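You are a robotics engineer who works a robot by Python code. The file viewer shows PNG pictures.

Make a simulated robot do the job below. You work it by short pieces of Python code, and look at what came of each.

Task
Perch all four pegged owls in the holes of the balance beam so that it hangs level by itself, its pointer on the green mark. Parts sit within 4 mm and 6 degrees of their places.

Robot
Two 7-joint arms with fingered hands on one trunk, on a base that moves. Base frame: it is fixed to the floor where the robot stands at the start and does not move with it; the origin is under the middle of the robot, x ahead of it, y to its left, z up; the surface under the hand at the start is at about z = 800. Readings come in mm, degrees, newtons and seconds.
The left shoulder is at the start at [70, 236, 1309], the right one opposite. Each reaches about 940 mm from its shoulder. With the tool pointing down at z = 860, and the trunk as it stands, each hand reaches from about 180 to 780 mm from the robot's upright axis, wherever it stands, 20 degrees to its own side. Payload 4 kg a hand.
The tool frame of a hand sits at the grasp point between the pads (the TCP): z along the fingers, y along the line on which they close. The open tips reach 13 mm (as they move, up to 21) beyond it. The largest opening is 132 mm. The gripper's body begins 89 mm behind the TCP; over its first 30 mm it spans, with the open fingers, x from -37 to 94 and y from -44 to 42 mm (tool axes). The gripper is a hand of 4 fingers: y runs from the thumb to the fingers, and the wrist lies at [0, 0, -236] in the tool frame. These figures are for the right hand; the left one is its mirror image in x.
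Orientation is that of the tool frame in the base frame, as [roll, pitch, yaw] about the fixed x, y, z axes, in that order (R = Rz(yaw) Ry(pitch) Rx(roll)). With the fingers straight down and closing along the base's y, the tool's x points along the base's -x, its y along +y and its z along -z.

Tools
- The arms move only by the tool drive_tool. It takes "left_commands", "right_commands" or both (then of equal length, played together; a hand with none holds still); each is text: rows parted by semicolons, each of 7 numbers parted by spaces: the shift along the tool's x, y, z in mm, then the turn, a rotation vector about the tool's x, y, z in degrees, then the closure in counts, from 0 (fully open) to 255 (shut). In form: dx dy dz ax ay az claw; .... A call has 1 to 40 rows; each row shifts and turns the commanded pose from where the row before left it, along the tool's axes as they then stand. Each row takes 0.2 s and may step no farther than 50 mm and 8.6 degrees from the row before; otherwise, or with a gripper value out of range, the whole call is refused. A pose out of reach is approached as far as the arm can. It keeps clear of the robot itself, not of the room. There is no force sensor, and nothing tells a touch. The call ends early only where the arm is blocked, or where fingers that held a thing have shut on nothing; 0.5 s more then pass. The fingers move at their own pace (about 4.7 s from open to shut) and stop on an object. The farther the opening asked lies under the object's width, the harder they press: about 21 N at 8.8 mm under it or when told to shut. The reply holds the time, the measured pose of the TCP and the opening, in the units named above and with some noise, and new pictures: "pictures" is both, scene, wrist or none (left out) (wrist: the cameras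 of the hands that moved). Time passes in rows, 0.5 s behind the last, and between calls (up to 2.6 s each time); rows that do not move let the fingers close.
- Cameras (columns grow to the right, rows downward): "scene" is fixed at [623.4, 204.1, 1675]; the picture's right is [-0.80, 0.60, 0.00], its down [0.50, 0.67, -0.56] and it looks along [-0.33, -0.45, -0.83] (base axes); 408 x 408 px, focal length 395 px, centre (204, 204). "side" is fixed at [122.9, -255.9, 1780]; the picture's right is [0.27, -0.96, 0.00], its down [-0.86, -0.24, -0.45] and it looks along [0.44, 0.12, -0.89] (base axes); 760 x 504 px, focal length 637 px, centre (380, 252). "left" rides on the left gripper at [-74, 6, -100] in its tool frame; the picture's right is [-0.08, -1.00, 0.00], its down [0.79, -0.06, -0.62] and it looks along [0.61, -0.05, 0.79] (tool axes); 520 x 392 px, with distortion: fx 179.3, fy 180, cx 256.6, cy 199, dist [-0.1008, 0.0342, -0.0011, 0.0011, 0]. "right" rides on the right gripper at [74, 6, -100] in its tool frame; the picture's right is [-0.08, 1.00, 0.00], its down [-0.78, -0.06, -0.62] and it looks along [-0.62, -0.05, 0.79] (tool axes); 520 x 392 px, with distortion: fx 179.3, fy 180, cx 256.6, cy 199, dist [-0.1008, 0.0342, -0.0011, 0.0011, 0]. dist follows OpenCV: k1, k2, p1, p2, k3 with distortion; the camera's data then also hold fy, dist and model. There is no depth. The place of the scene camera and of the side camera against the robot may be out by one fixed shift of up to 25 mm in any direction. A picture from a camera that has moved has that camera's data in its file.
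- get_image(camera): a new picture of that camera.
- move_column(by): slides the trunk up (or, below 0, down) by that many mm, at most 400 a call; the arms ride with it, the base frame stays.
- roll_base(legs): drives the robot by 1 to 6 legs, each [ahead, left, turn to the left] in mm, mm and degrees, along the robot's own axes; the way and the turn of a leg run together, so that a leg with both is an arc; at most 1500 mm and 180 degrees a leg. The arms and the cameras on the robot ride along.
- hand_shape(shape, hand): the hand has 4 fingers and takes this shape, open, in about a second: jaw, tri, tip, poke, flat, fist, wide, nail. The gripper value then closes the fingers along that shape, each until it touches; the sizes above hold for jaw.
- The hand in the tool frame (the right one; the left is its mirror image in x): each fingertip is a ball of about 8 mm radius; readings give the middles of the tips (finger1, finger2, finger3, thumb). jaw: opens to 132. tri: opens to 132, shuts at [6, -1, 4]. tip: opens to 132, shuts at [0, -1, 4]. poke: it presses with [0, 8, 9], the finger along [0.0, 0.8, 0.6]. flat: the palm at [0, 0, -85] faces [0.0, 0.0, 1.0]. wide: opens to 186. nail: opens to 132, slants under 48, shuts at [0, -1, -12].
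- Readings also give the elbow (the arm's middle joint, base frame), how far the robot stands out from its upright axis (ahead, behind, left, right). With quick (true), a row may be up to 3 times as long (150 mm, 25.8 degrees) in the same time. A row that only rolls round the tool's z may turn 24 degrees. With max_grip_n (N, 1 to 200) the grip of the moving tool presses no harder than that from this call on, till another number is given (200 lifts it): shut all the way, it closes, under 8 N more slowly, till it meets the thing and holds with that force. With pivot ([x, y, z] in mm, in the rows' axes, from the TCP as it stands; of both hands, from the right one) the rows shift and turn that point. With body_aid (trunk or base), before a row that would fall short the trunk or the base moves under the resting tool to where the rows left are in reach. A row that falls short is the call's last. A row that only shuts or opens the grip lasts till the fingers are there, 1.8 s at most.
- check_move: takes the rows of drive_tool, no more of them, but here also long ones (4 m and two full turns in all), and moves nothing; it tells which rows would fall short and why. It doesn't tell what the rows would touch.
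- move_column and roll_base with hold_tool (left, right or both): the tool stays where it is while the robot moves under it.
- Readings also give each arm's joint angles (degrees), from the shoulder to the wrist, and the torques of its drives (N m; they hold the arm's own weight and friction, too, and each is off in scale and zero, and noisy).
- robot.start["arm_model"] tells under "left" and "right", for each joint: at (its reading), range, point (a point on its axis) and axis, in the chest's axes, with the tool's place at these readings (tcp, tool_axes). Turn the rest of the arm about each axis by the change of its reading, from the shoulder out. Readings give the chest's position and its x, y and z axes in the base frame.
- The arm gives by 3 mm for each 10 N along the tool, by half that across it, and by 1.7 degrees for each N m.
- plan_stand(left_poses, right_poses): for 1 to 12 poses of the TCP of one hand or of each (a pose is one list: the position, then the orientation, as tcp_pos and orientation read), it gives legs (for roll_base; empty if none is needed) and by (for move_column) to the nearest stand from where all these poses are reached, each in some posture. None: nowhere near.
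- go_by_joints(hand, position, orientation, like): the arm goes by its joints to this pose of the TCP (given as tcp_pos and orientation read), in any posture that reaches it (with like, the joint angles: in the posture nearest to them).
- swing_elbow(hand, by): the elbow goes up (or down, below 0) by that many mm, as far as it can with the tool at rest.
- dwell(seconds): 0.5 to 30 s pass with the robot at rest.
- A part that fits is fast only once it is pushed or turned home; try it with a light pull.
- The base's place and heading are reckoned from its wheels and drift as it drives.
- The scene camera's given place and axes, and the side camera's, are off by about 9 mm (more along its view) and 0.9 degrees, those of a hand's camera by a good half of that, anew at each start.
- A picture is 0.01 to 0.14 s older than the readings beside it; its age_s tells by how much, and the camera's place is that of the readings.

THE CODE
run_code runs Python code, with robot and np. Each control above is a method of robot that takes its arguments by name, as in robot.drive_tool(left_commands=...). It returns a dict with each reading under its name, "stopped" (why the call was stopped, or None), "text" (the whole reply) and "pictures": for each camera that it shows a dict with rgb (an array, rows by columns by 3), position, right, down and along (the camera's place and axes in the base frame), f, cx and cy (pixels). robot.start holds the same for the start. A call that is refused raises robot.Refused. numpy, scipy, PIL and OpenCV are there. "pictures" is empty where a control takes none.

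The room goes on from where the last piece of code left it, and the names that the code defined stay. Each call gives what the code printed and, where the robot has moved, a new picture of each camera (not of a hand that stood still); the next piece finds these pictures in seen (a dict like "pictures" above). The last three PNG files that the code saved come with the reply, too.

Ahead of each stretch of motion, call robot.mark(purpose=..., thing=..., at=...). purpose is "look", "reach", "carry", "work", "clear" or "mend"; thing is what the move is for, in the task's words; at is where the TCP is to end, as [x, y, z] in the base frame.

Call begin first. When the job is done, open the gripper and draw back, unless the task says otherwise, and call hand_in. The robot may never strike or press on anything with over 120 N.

Request:
begin()

```text
The code runs in /workdir/runs/start0.
clock: 0.0
left_tcp_pos: [409.9, 36.2, 1212.2]
left_orientation: [179.8, -0.1, 179.9]
left_width: 131.6
left_shape: jaw
left_fingertips: [[-23.1, 73.3, 5.4], [0.0, 73.9, 4.9], [22.8, 74.0, 5.3], [-0.1, -76.4, 3.6]]
left_joint angles: [131.2, 19.3, -96.7, 113.2, -80.7, 38.3, -85.2]
left_joint torques: [15.73, 1.84, 6.66, -4.68, -0.06, 0.12, 0.15]
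left_elbow: [328.9, 321.4, 1527.3]
right_tcp_pos: [480.6, -463.0, 1221.3]
right_orientation: [179.9, -0.1, -179.9]
right_width: 131.7
right_shape: jaw
right_fingertips: [[22.7, 74.3, 4.5], [-0.3, 74.4, 5.2], [-23.2, 74.0, 5.0], [0.0, -74.8, 3.6]]
right_joint angles: [-18.4, 136.1, 17.3, 94.9, -77.1, 42.2, 24.9]
right_joint torques: [9.16, 12.15, 5.56, -8.02, -0.02, -0.12, -0.06]
right_elbow: [177.7, -470.7, 1543.5]
trunk travel left (down, up): [-788.0, 152.0]
robot x, y, heading: [0.1, -0.5, -0.3]
stands out: [533.0, 288.0, 380.0, 551.0]
chest position: [3.6, -2.7, 1308.4]
chest axes: [[1.0, 0.0, -0.003], [0.0, 1.0, 0.0013], [0.003, -0.0013, 1.0]]
at 0 s; pictures: scene, right, left, side
```

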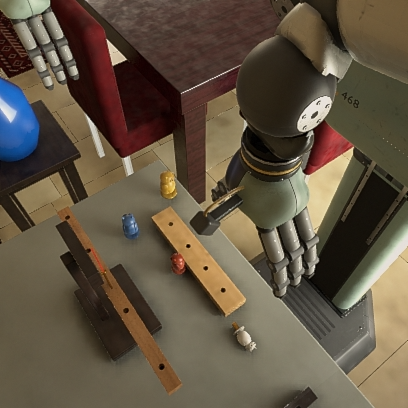

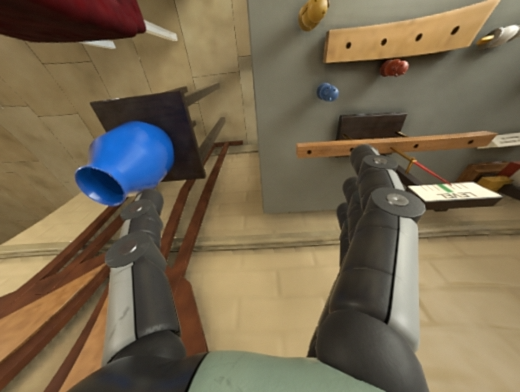

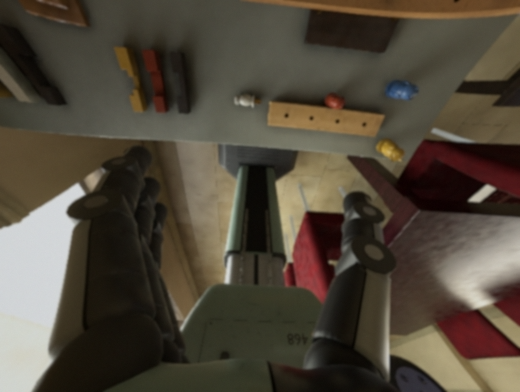

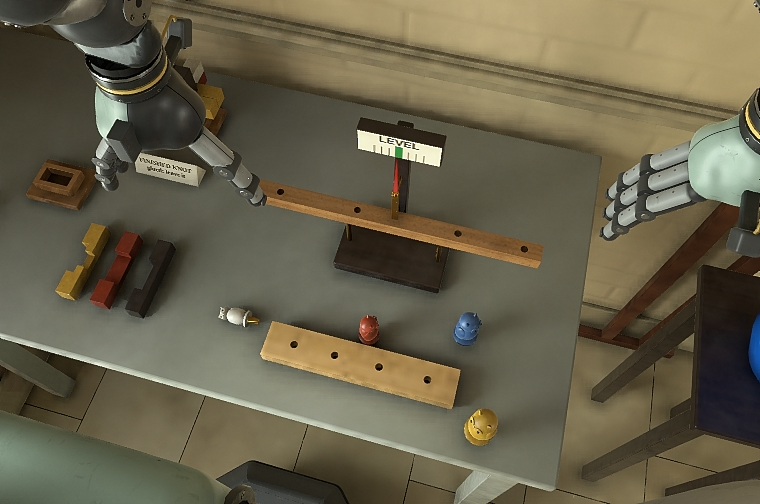

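```python
import numpy as np, cv2
from PIL import Image
S=robot.start
print(S.keys())
for k,v in S['pictures'].items():
    print(k,{a:b for a,b in v.items() if a!='rgb'}, v['rgb'].shape)
print(S['arm_model'])
def crop(p,box,s,name):
    im=Image.fromarray(p['rgb'] if isinstance(p,dict) else p).crop(box)
    im=im.resize((int(im.width*s),int(im.height*s)),Image.LANCZOS); im.save(name)
crop(S['pictures']['side'],(200,280,540,470),4,'a.png')
crop(S['pictures']['side'],(240,100,560,310),4,'b.png')
crop(S['pictures']['scene'],(30,150,290,408),4,'c.png')
```

```text
dict_keys(['stopped', 'text', 'clock', 'left_tcp_pos', 'left_orientation', 'left_width', 'left_shape', 'left_fingertips', 'left_joint angles', 'left_joint torques', 'left_elbow', 'right_tcp_pos', 'right_orientation', 'right_width', 'right_shape', 'right_fingertips', 'right_joint angles', 'right_joint torques', 'right_elbow', 'trunk travel left (down, up)', 'robot x, y, heading', 'stands out', 'chest position', 'chest axes', 'pictures', 'arm_model'])
scene {'position': array([ 623.4,  204.1, 1675. ]), 'right': array([-0.8024,  0.5968,  0.    ]), 'down': array([ 0.4954,  0.6661, -0.5576]), 'along': array([-0.3328, -0.4474, -0.8301]), 'f': 395.3, 'cx': 204.0, 'cy': 204.0, 'age_s': 0.111} (408, 408, 3)
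right {'position': array([ 408.5, -457.9, 1321.1]), 'right': array([0.0782, 0.9969, 0.003 ]), 'down': array([ 0.7844, -0.0634,  0.617 ]), 'along': array([ 0.6153, -0.0458, -0.7869]), 'f': 179.3, 'cx': 256.6, 'cy': 199.0, 'fy': 180.0, 'dist': array([-0.1008,  0.0342, -0.0011,  0.0011,  0.    ]), 'model': 'radial', 'age_s': 0.048} (392, 520, 3)
left {'position': array([ 483.6,   41.4, 1313.9]), 'right': array([ 7.75e-02, -9.97e-01, -6.00e-04]), 'down': array([-0.7838, -0.0614,  0.6179]), 'along': array([-0.6161, -0.0474, -0.7863]), 'f': 179.3, 'cx': 256.6, 'cy': 199.0, 'fy': 180.0, 'dist': array([-0.1008,  0.0342, -0.0011,  0.0011,  0.    ]), 'model': 'radial', 'age_s': 0.032} (392, 520, 3)
side {'position': array([ 122.9, -255.9, 1780. ]), 'right': array([ 0.2723, -0.9622,  0.    ]), 'down': array([-0.8582, -0.2429, -0.4522]), 'along': array([ 0.4351,  0.1232, -0.8919]), 'f': 636.7, 'cx': 380.0, 'cy': 252.0, 'age_s': 0.093} (504, 760, 3)
{'left': {'at': [131.16, 19.35, -96.74, 113.22, -80.69, 38.3, -85.24], 'range': [[-66.0, 170.0], [-23.0, 147.0], [-147.0, 147.0], [2.0, 144.0], [-84.0, 84.0], [-115.0, 115.0], [-172.0, 172.0]], 'point': [[66.0, 163.9, 0.3], [66.0, 237.2, 0.2], [139.8, 271.8, 65.1], [322.3, 323.1, 220.6], [352.0, 43.2, 204.9], [400.8, 39.1, 143.6], [401.1, 39.1, 88.6]], 'axis': [[0.0, -1.0, 0.0013], [-0.6604, 0.001, 0.7509], [-0.7085, -0.3321, -0.6227], [0.6267, 0.1097, -0.7715], [-0.779, 0.0642, -0.6237], [0.0827, 0.9966, -0.0007], [-0.0049, 0.0011, 1.0]], 'slides': [False, False, False, False, False, False, False], 'tcp': [402.0, 38.8, -92.8], 'tool_axes': [[-1.0, -0.0003, -0.0049], [-0.0003, 1.0, -0.0011], [0.0049, -0.0011, -1.0]]}, 'right': {'at': [-18.41, 136.13, 17.34, 94.92, -77.07, 42.2, 24.87], 'range': [[-66.0, 170.0], [-23.0, 147.0], [-147.0, 147.0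], [2.0, 144.0], [-84.0, 84.0], [-115.0, 115.0], [-172.0, 172.0]], 'point': [[66.0, -160.6, 0.7], [66.0, -233.9, 0.8], [89.5, -306.0, 72.2], [174.9, -467.6, 235.7], [450.2, -412.1, 211.6], [472.7, -460.0, 153.7], [473.0, -460.0, 98.7]], 'axis': [[0.0, -1.0, 0.0013], [-0.9498, 0.0004, 0.313], [0.2256, -0.6922, 0.6855], [-0.076, 0.689, 0.7208], [0.3081, -0.6712, 0.6742], [0.9072, 0.4206, 0.0041], [0.0051, -0.0013, -1.0]], 'slides': [False, False, False, False, False, False, False], 'tcp': [473.9, -460.3, -82.7], 'tool_axes': [[-1.0, 0.0, -0.0051], [0.0001, 1.0, -0.0013], [0.0051, -0.0013, -1.0]]}}
at 0 s; pictures: a.png, b.png, c.png
```

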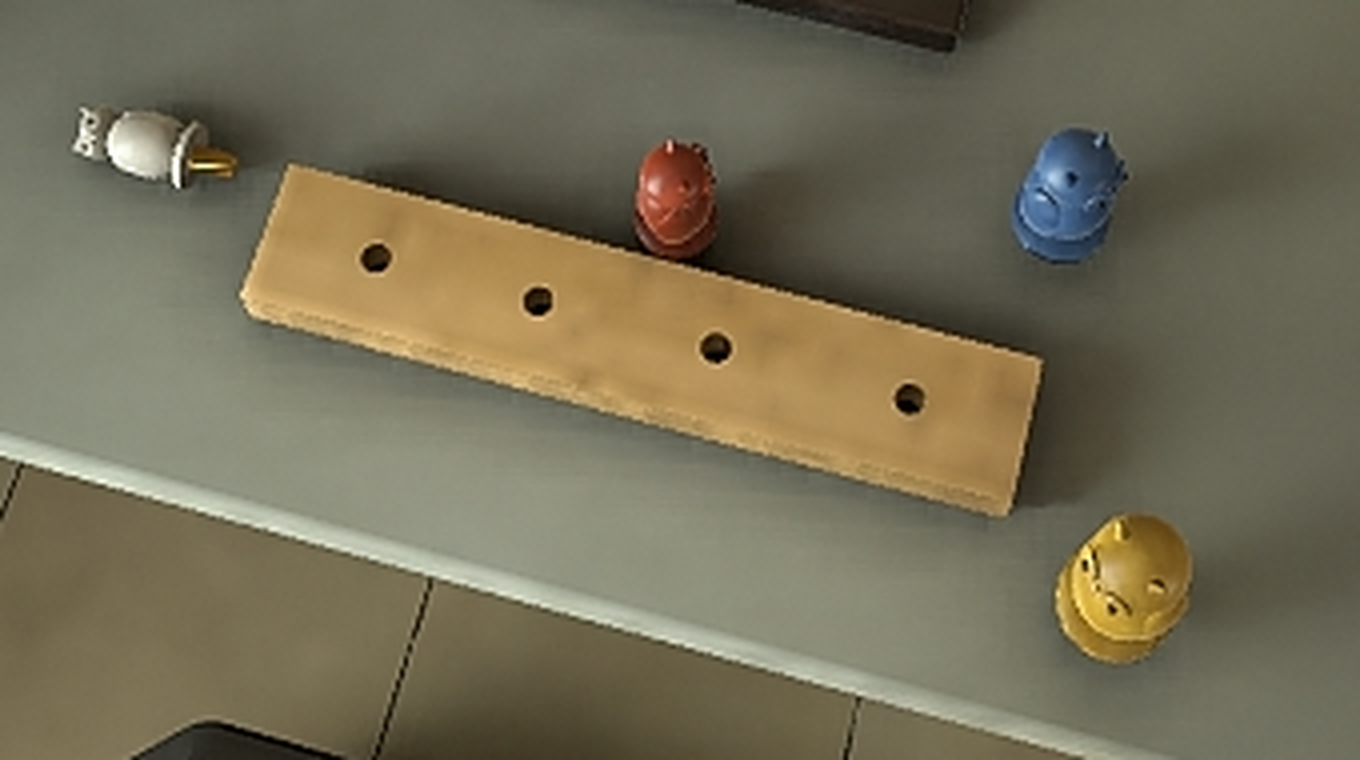

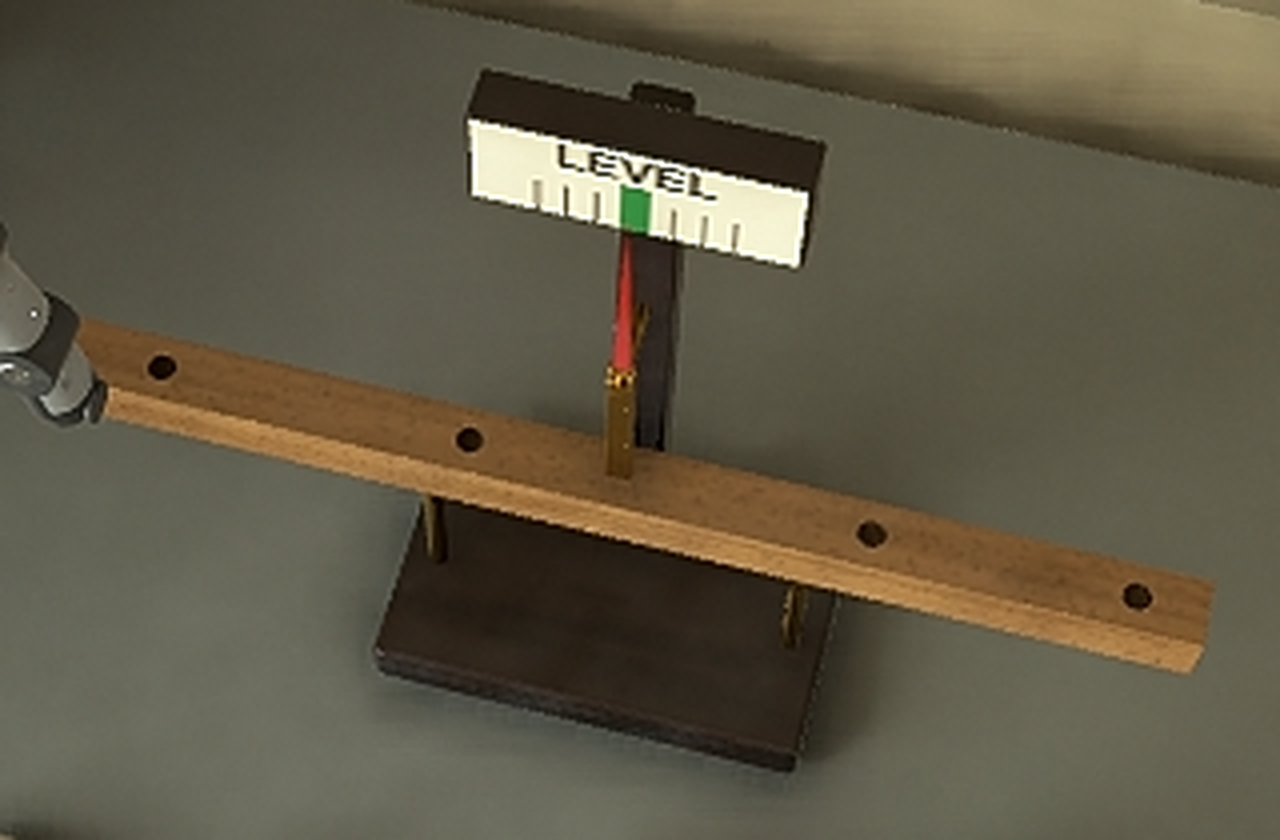

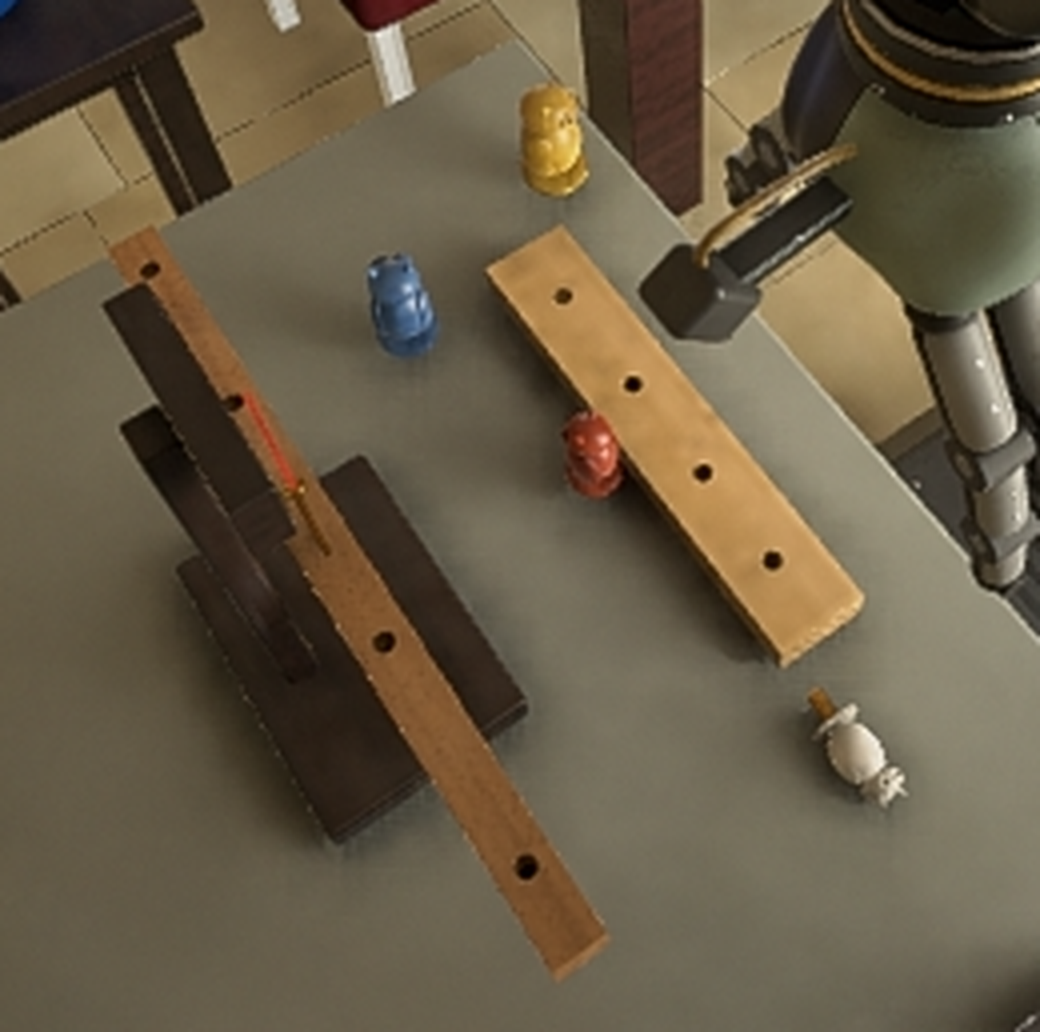

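```python
def avg(cam,n=8):
    ps=[]
    for i in range(n):
        r=robot.get_image(camera=cam); ps.append(r['pictures'][cam])
    p=dict(ps[-1]); p['rgb']=np.clip(np.mean([q['rgb'].astype(float) for q in ps],0)+0.5,0,255).astype(np.uint8)
    for k in ['position','right','down','along']: p[k]=np.mean([q[k] for q in ps],0)
    return p,r
P0={}
for c in ['side','scene','left','right']:
    P0[c],r=avg(c,6)
    print(c,P0[c]['position'],P0[c]['along'])
print(r['text'])
crop(P0['right'],(280,0,520,220),5,'a.png')
crop(P0['left'],(210,0,520,180),4,'b.png')
crop(P0['side'],(0,40,300,330),4,'c.png')
```

```text
side [ 122.9 -255.9 1780. ] [ 0.4351  0.1232 -0.8919]
scene [ 623.4  204.1 1675. ] [-0.3328 -0.4474 -0.8301]
left [ 483.6   41.4 1313.9] [-0.6161 -0.0474 -0.7863]
right [ 408.5 -457.9 1321.1] [ 0.6153 -0.0458 -0.7869]
taken
at 0 s; pictures: a.png, b.png, c.png
```

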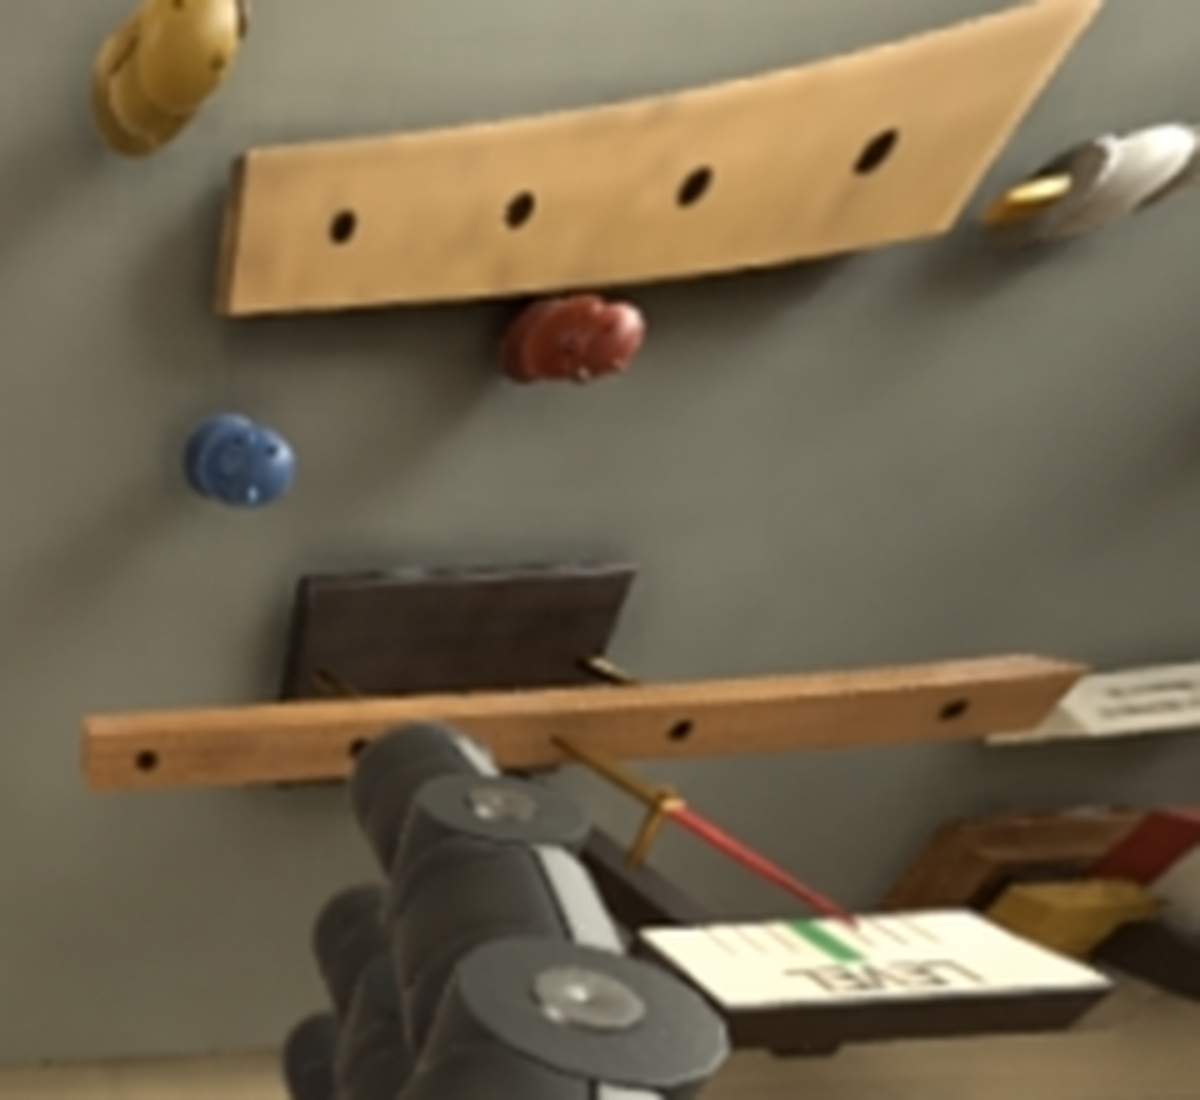

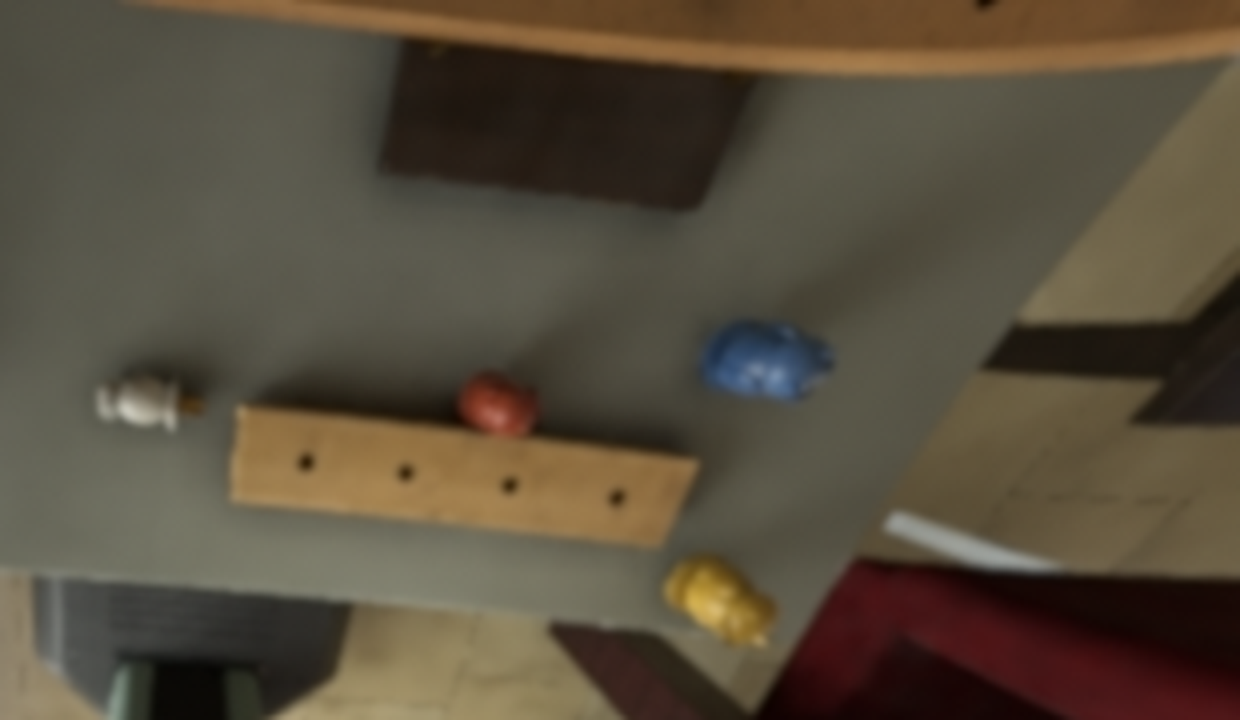

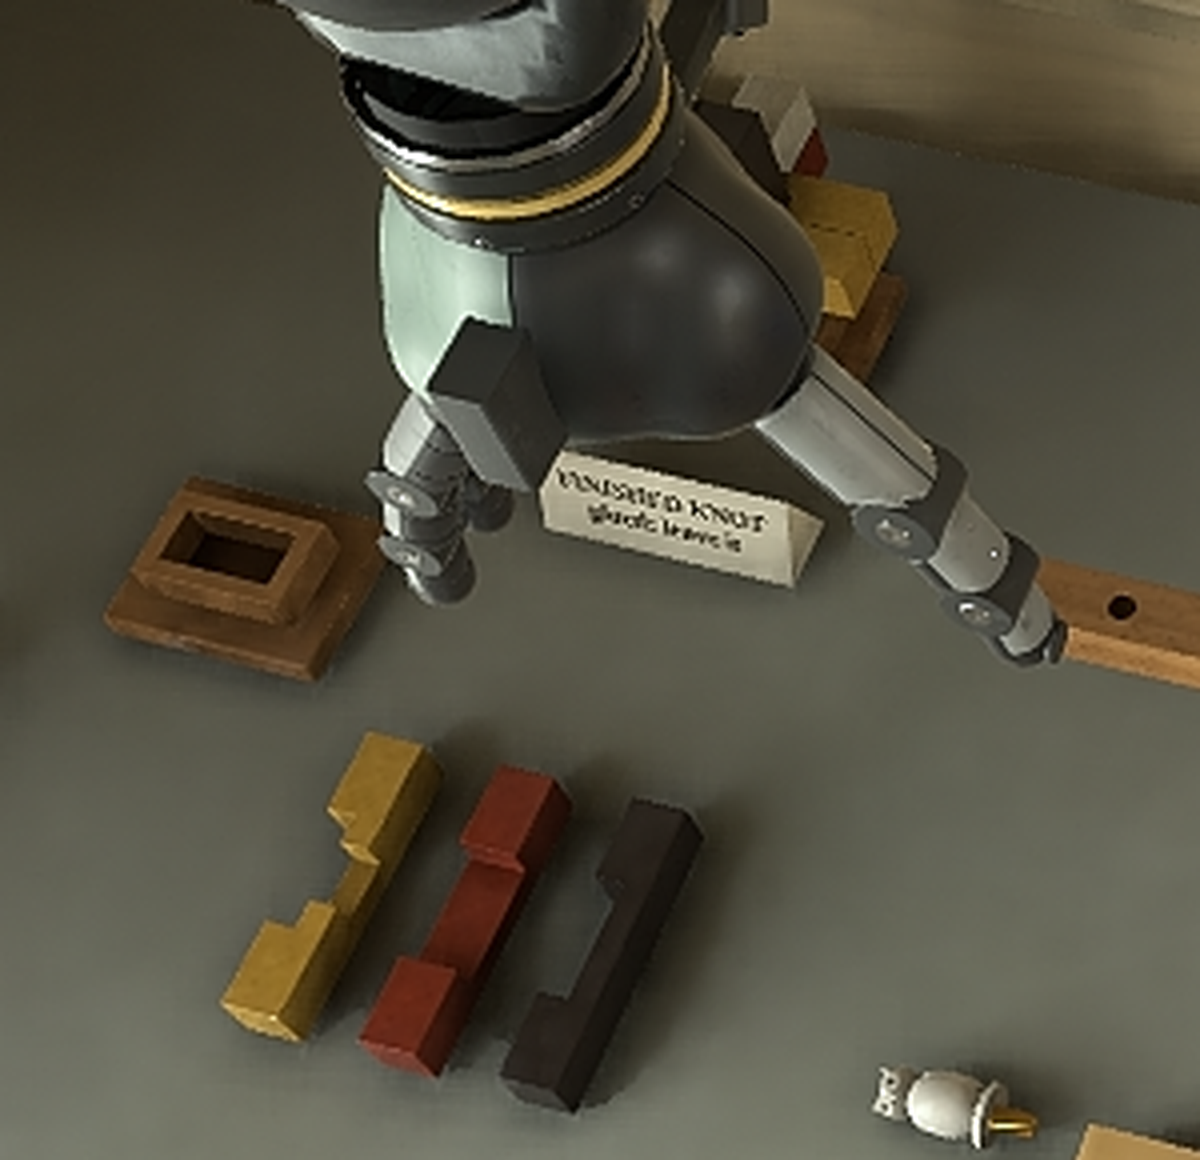

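```python
from scipy.spatial.transform import Rotation as Rot
from scipy.optimize import least_squares
def camR(p):
    M=np.array([p['right'],p['down'],p['along']]).T
    U,_,Vt=np.linalg.svd(M); return U@Vt
def proj(p,X):
    X=np.atleast_2d(np.array(X,float)); q=(X-p['position'])@camR(p)
    x=q[:,0]/q[:,2]; y=q[:,1]/q[:,2]
    if 'dist' in p:
        k1,k2,p1,p2,k3=p['dist']; r2=x*x+y*y; d=1+k1*r2+k2*r2*r2+k3*r2**3
        x,y=x*d+2*p1*x*y+p2*(r2+2*x*x), y*d+p1*(r2+2*y*y)+2*p2*x*y
    return np.stack([p['cx']+p['f']*x,p['cy']+p.get('fy',p['f'])*y],1)
def ray(p,uv):
    x=(uv[0]-p['cx'])/p['f']; y=(uv[1]-p['cy'])/p.get('fy',p['f'])
    if 'dist' in p:
        k1,k2,p1,p2,k3=p['dist']
        def f(v):
            a,b=v; r2=a*a+b*b; d=1+k1*r2+k2*r2*r2
            return [a*d+2*p1*a*b+p2*(r2+2*a*a)-x,b*d+p1*(r2+2*b*b)+2*p2*a*b-y]
        x,y=least_squares(f,[x,y]).x
    d=camR(p)@np.array([x,y,1]); return d/np.linalg.norm(d)
def onz(p,uv,z):
    d=ray(p,uv); return p['position']+d*(z-p['position'][2])/d[2]
def tri(obs):
    A=np.zeros((3,3));b=np.zeros(3)
    for p,uv in obs:
        d=ray(p,uv);M=np.eye(3)-np.outer(d,d);A+=M;b+=M@p['position']
    X=np.linalg.solve(A,b)
    X=least_squares(lambda X:np.concatenate([proj(p,X)[0]-uv for p,uv in obs]),X).x
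    return X,[np.round(proj(p,X)[0]-uv,1) for p,uv in obs]
def dark(p,uv,r=6):
    g=p['rgb'][:,:,0].astype(float)
    for it in range(3):
        u,v=int(uv[0]),int(uv[1]); 
        yy,xx=np.mgrid[v-r:v+r+1,u-r:u+r+1]; w=g[yy,xx]
        m=((xx+.5-uv[0])**2+(yy+.5-uv[1])**2)<=r*r
        bg=np.percentile(w[m],75); lo=w[m].min()
        W=np.clip((bg-w)/(bg-lo),0.2,0.7)-0.2; W*=m
        uv=((W*(xx+.5)).sum()/W.sum(),(W*(yy+.5)).sum()/W.sum())
    return np.array(uv)
np.set_printoptions(precision=2,suppress=True,linewidth=150)
O={}
init={'side':{'R1':(294,344.5),'R2':(334.5,355),'R3':(379,367),'R4':(427.5,379.5),'B1':(280.5,192),'B2':(357,210),'B3':(458,233.5),'B4':(524.5,249)},
'scene':{'R1':(223,290),'R2':(205.7,268),'R3':(188.2,246),'R4':(171,224),'B1':(161.7,366.7),'B2':(126,310.5),'B4':(67.5,217.5)},
'right':{'R1':(455.3,30.4),'R2':(419,37.4),'R3':(384,42),'R4':(348.6,45.4),'B1':(470.8,142),'B2':(416.2,146),'B4':(309.4,152.2)},
'left':{'R1':(286.5,115.5),'R2':(311.5,118),'R3':(337.5,121.2),'R4':(364.2,124.4)}}
for c in init:
    for k,uv in init[c].items():
        O.setdefault(k,{})[c]=dark(P0[c],uv,{'side':6,'scene':4,'right':4 if k[0]=='B' else 7,'left':5}[c])
for k in O:
    print(k,O[k]); print('   ',tri([(P0[c],uv) for c,uv in O[k].items()]))
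crop(P0['side'],(560,100,760,280),6,'a.png')
crop(P0['scene'],(0,0,120,110),8,'b.png')
crop(P0['scene'],(180,160,340,310),7,'c.png')
```

```text
R1 {'side': array([294.02, 344.56]), 'scene': array([223.16, 290.21]), 'right': array([455.19,  30.58]), 'left': array([286.62, 115.52])}
    (array([389.14, -41.27, 832.72]), [array([-0.4,  2.7]), array([-0.7, -1.5]), array([1.5, 1.3]), array([ 0. , -3.6])])
R2 {'side': array([334.57, 355.37]), 'scene': array([205.79, 268.27]), 'right': array([418.87,  37.46]), 'left': array([311.51, 118.18])}
    (array([ 389.22, -106.95,  833.92]), [array([-0.6,  2.8]), array([-0.8, -1.3]), array([1.7, 1.1]), array([ 0.6, -3.6])])
R3 {'side': array([379.01, 367.1 ]), 'scene': array([188.26, 246.11]), 'right': array([384.  ,  42.11]), 'left': array([337.52, 121.27])}
    (array([ 389.29, -177.5 ,  835.59]), [array([-0.9,  2.9]), array([-0.9, -1.2]), array([1.9, 1. ]), array([ 1.3, -3.6])])
R4 {'side': array([427.36, 379.8 ]), 'scene': array([170.82, 224.08]), 'right': array([348.55,  45.48]), 'left': array([364.39, 124.48])}
    (array([ 389.46, -252.73,  837.09]), [array([-1.1,  3.1]), array([-1.2, -1.1]), array([2. , 0.9]), array([ 1.8, -3.5])])
B1 {'side': array([280.51, 191.93]), 'scene': array([161.71, 366.92]), 'right': array([470.77, 142.01])}
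    (array([592.69,  38.9 , 932.24]), [array([0. , 1.7]), array([0.6, 0.1]), array([0.4, 2.9])])
B2 {'side': array([357.35, 210.04]), 'scene': array([126.16, 310.57]), 'right': array([416.1 , 146.12])}
    (array([592.59, -86.91, 933.38]), [array([0.1, 2.2]), array([-0. ,  0.3]), array([0.9, 3. ])])
B3 {'side': array([457.94, 233.62])}
    (array([ 365.5 , -249.81, 1347.72]), [array([0., 0.])])
B4 {'side': array([524.32, 249.23]), 'scene': array([ 67.42, 217.93]), 'right': array([309.33, 152.14])}
    (array([ 592.18, -345.21,  936.65]), [array([-0.4,  3. ]), array([-1.1, -0.1]), array([1.4, 3.4])])
at 0 s; pictures: a.png, b.png, c.png
```

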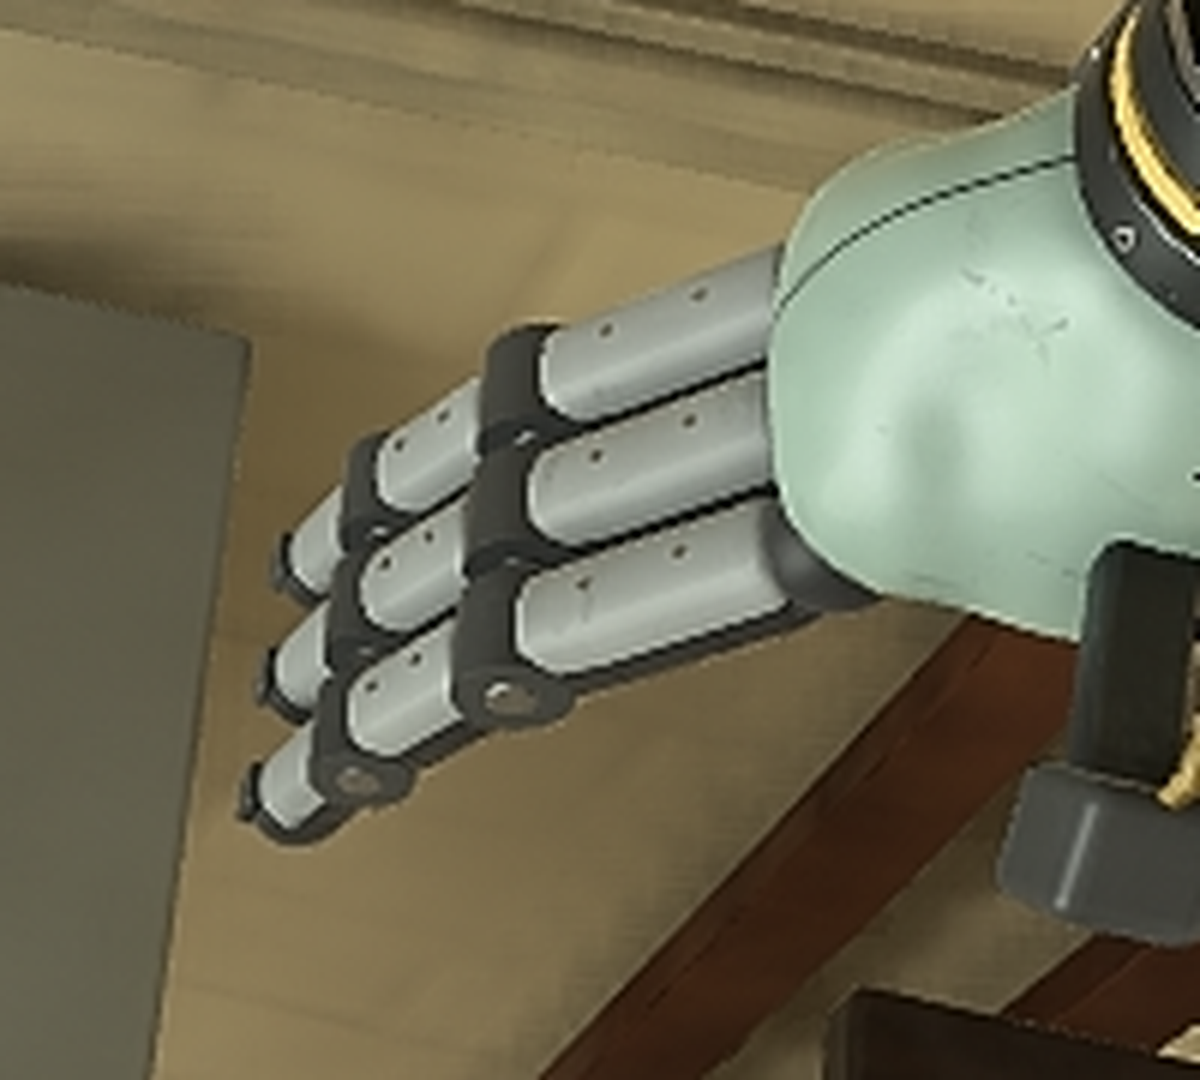

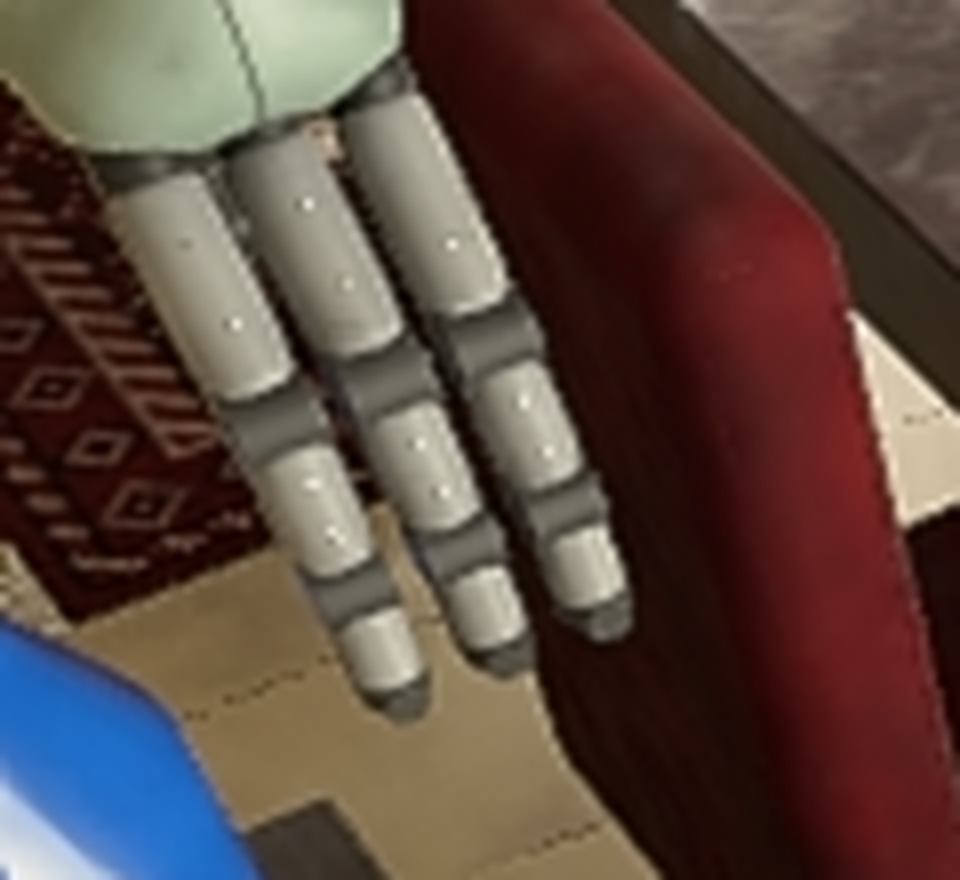

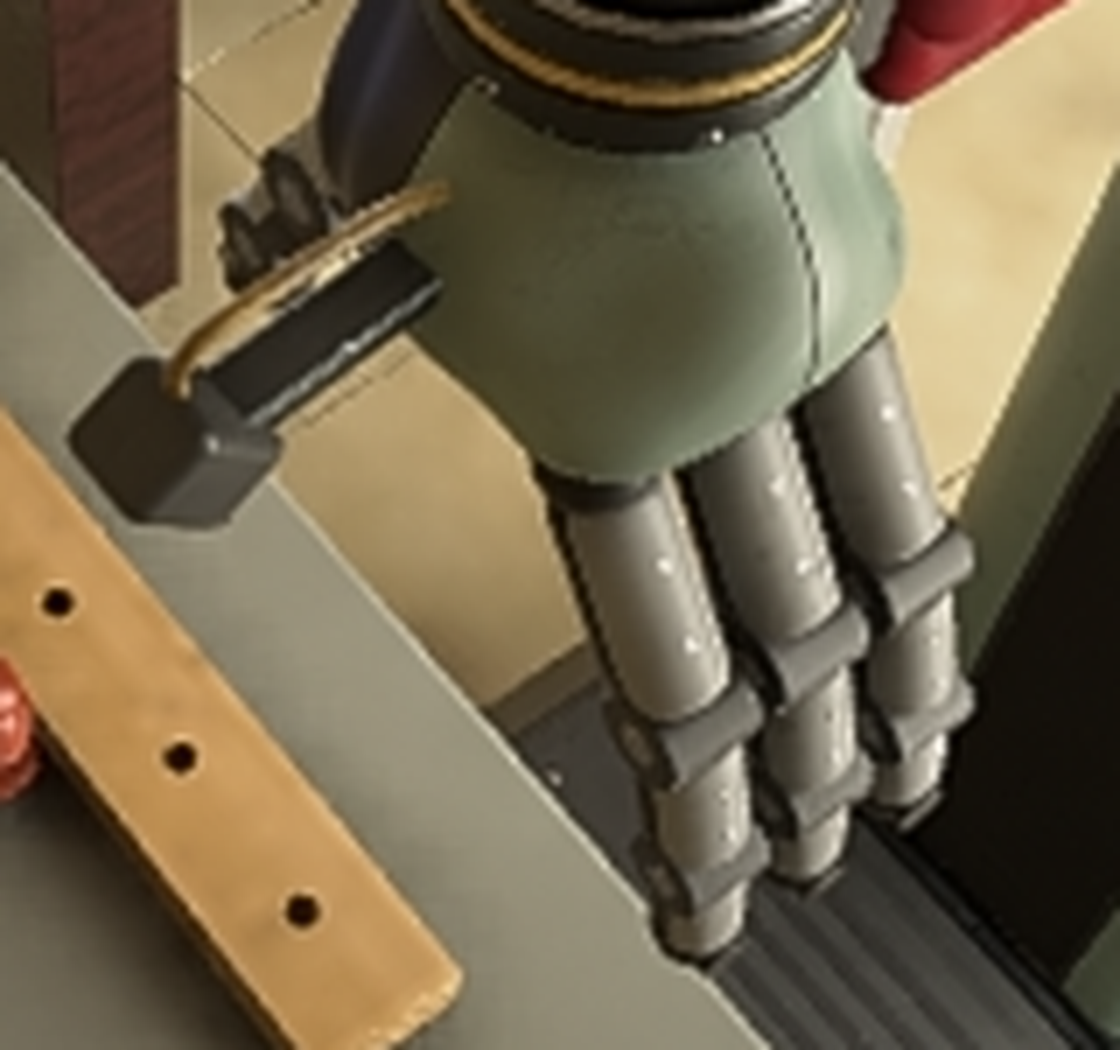

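```python
def RT(r,h):
    return Rot.from_euler('xyz',r[h+'_orientation'],degrees=True).as_matrix(), np.array(r[h+'_tcp_pos'],float)
def tips(r,h):
    R,t=RT(r,h); return np.array(r[h+'_fingertips'])@R.T+t
def overlay(p,box,s,name,pts=[],circ=[],lines=[],gamma=1.0):
    a=p['rgb']
    if gamma!=1: a=(255*(a/255.)**gamma).astype(np.uint8)
    im=Image.fromarray(a).crop(box); im=np.array(im.resize((int(im.width*s),int(im.height*s)),Image.BICUBIC))
    o=np.array(box[:2])
    def px(X): return ((proj(p,X)-o)*s)
    for X in pts:
        u=px(X)[0]; cv2.drawMarker(im,(int(u[0]),int(u[1])),(0,255,0),cv2.MARKER_CROSS,10,1)
    for X,rad in circ:
        X=np.array(X,float); d=X-p['position']; L=np.linalg.norm(d); d/=L; a=np.cross(d,[1,0.1,0.2]);a/=np.linalg.norm(a);b=np.cross(d,a)
        th=np.linspace(0,2*np.pi,40); u=px(X-d*rad*rad/L+rad*np.sqrt(1-(rad/L)**2)*(np.outer(np.cos(th),a)+np.outer(np.sin(th),b)))
        cv2.polylines(im,[u.astype(np.int32)],False,(0,255,255),1)
    for L in lines:
        cv2.polylines(im,[px(L).astype(np.int32)],False,(255,0,255),1)
    if name: Image.fromarray(im).save(name)
    return im
overlay(P0['right'],(80,120,440,300),4,'a.png',circ=[(t,8) for t in tips(S,'right')],gamma=.7)
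overlay(P0['left'],(50,120,420,300),4,'b.png',circ=[(t,8) for t in tips(S,'left')],gamma=.7)
overlay(P0['side'],(80,130,660,260),3,'c.png',circ=[(t,8) for h in ['left','right'] for t in tips(S,h)],gamma=.7)
```

```text
at 0 s; pictures: a.png, b.png, c.png
```

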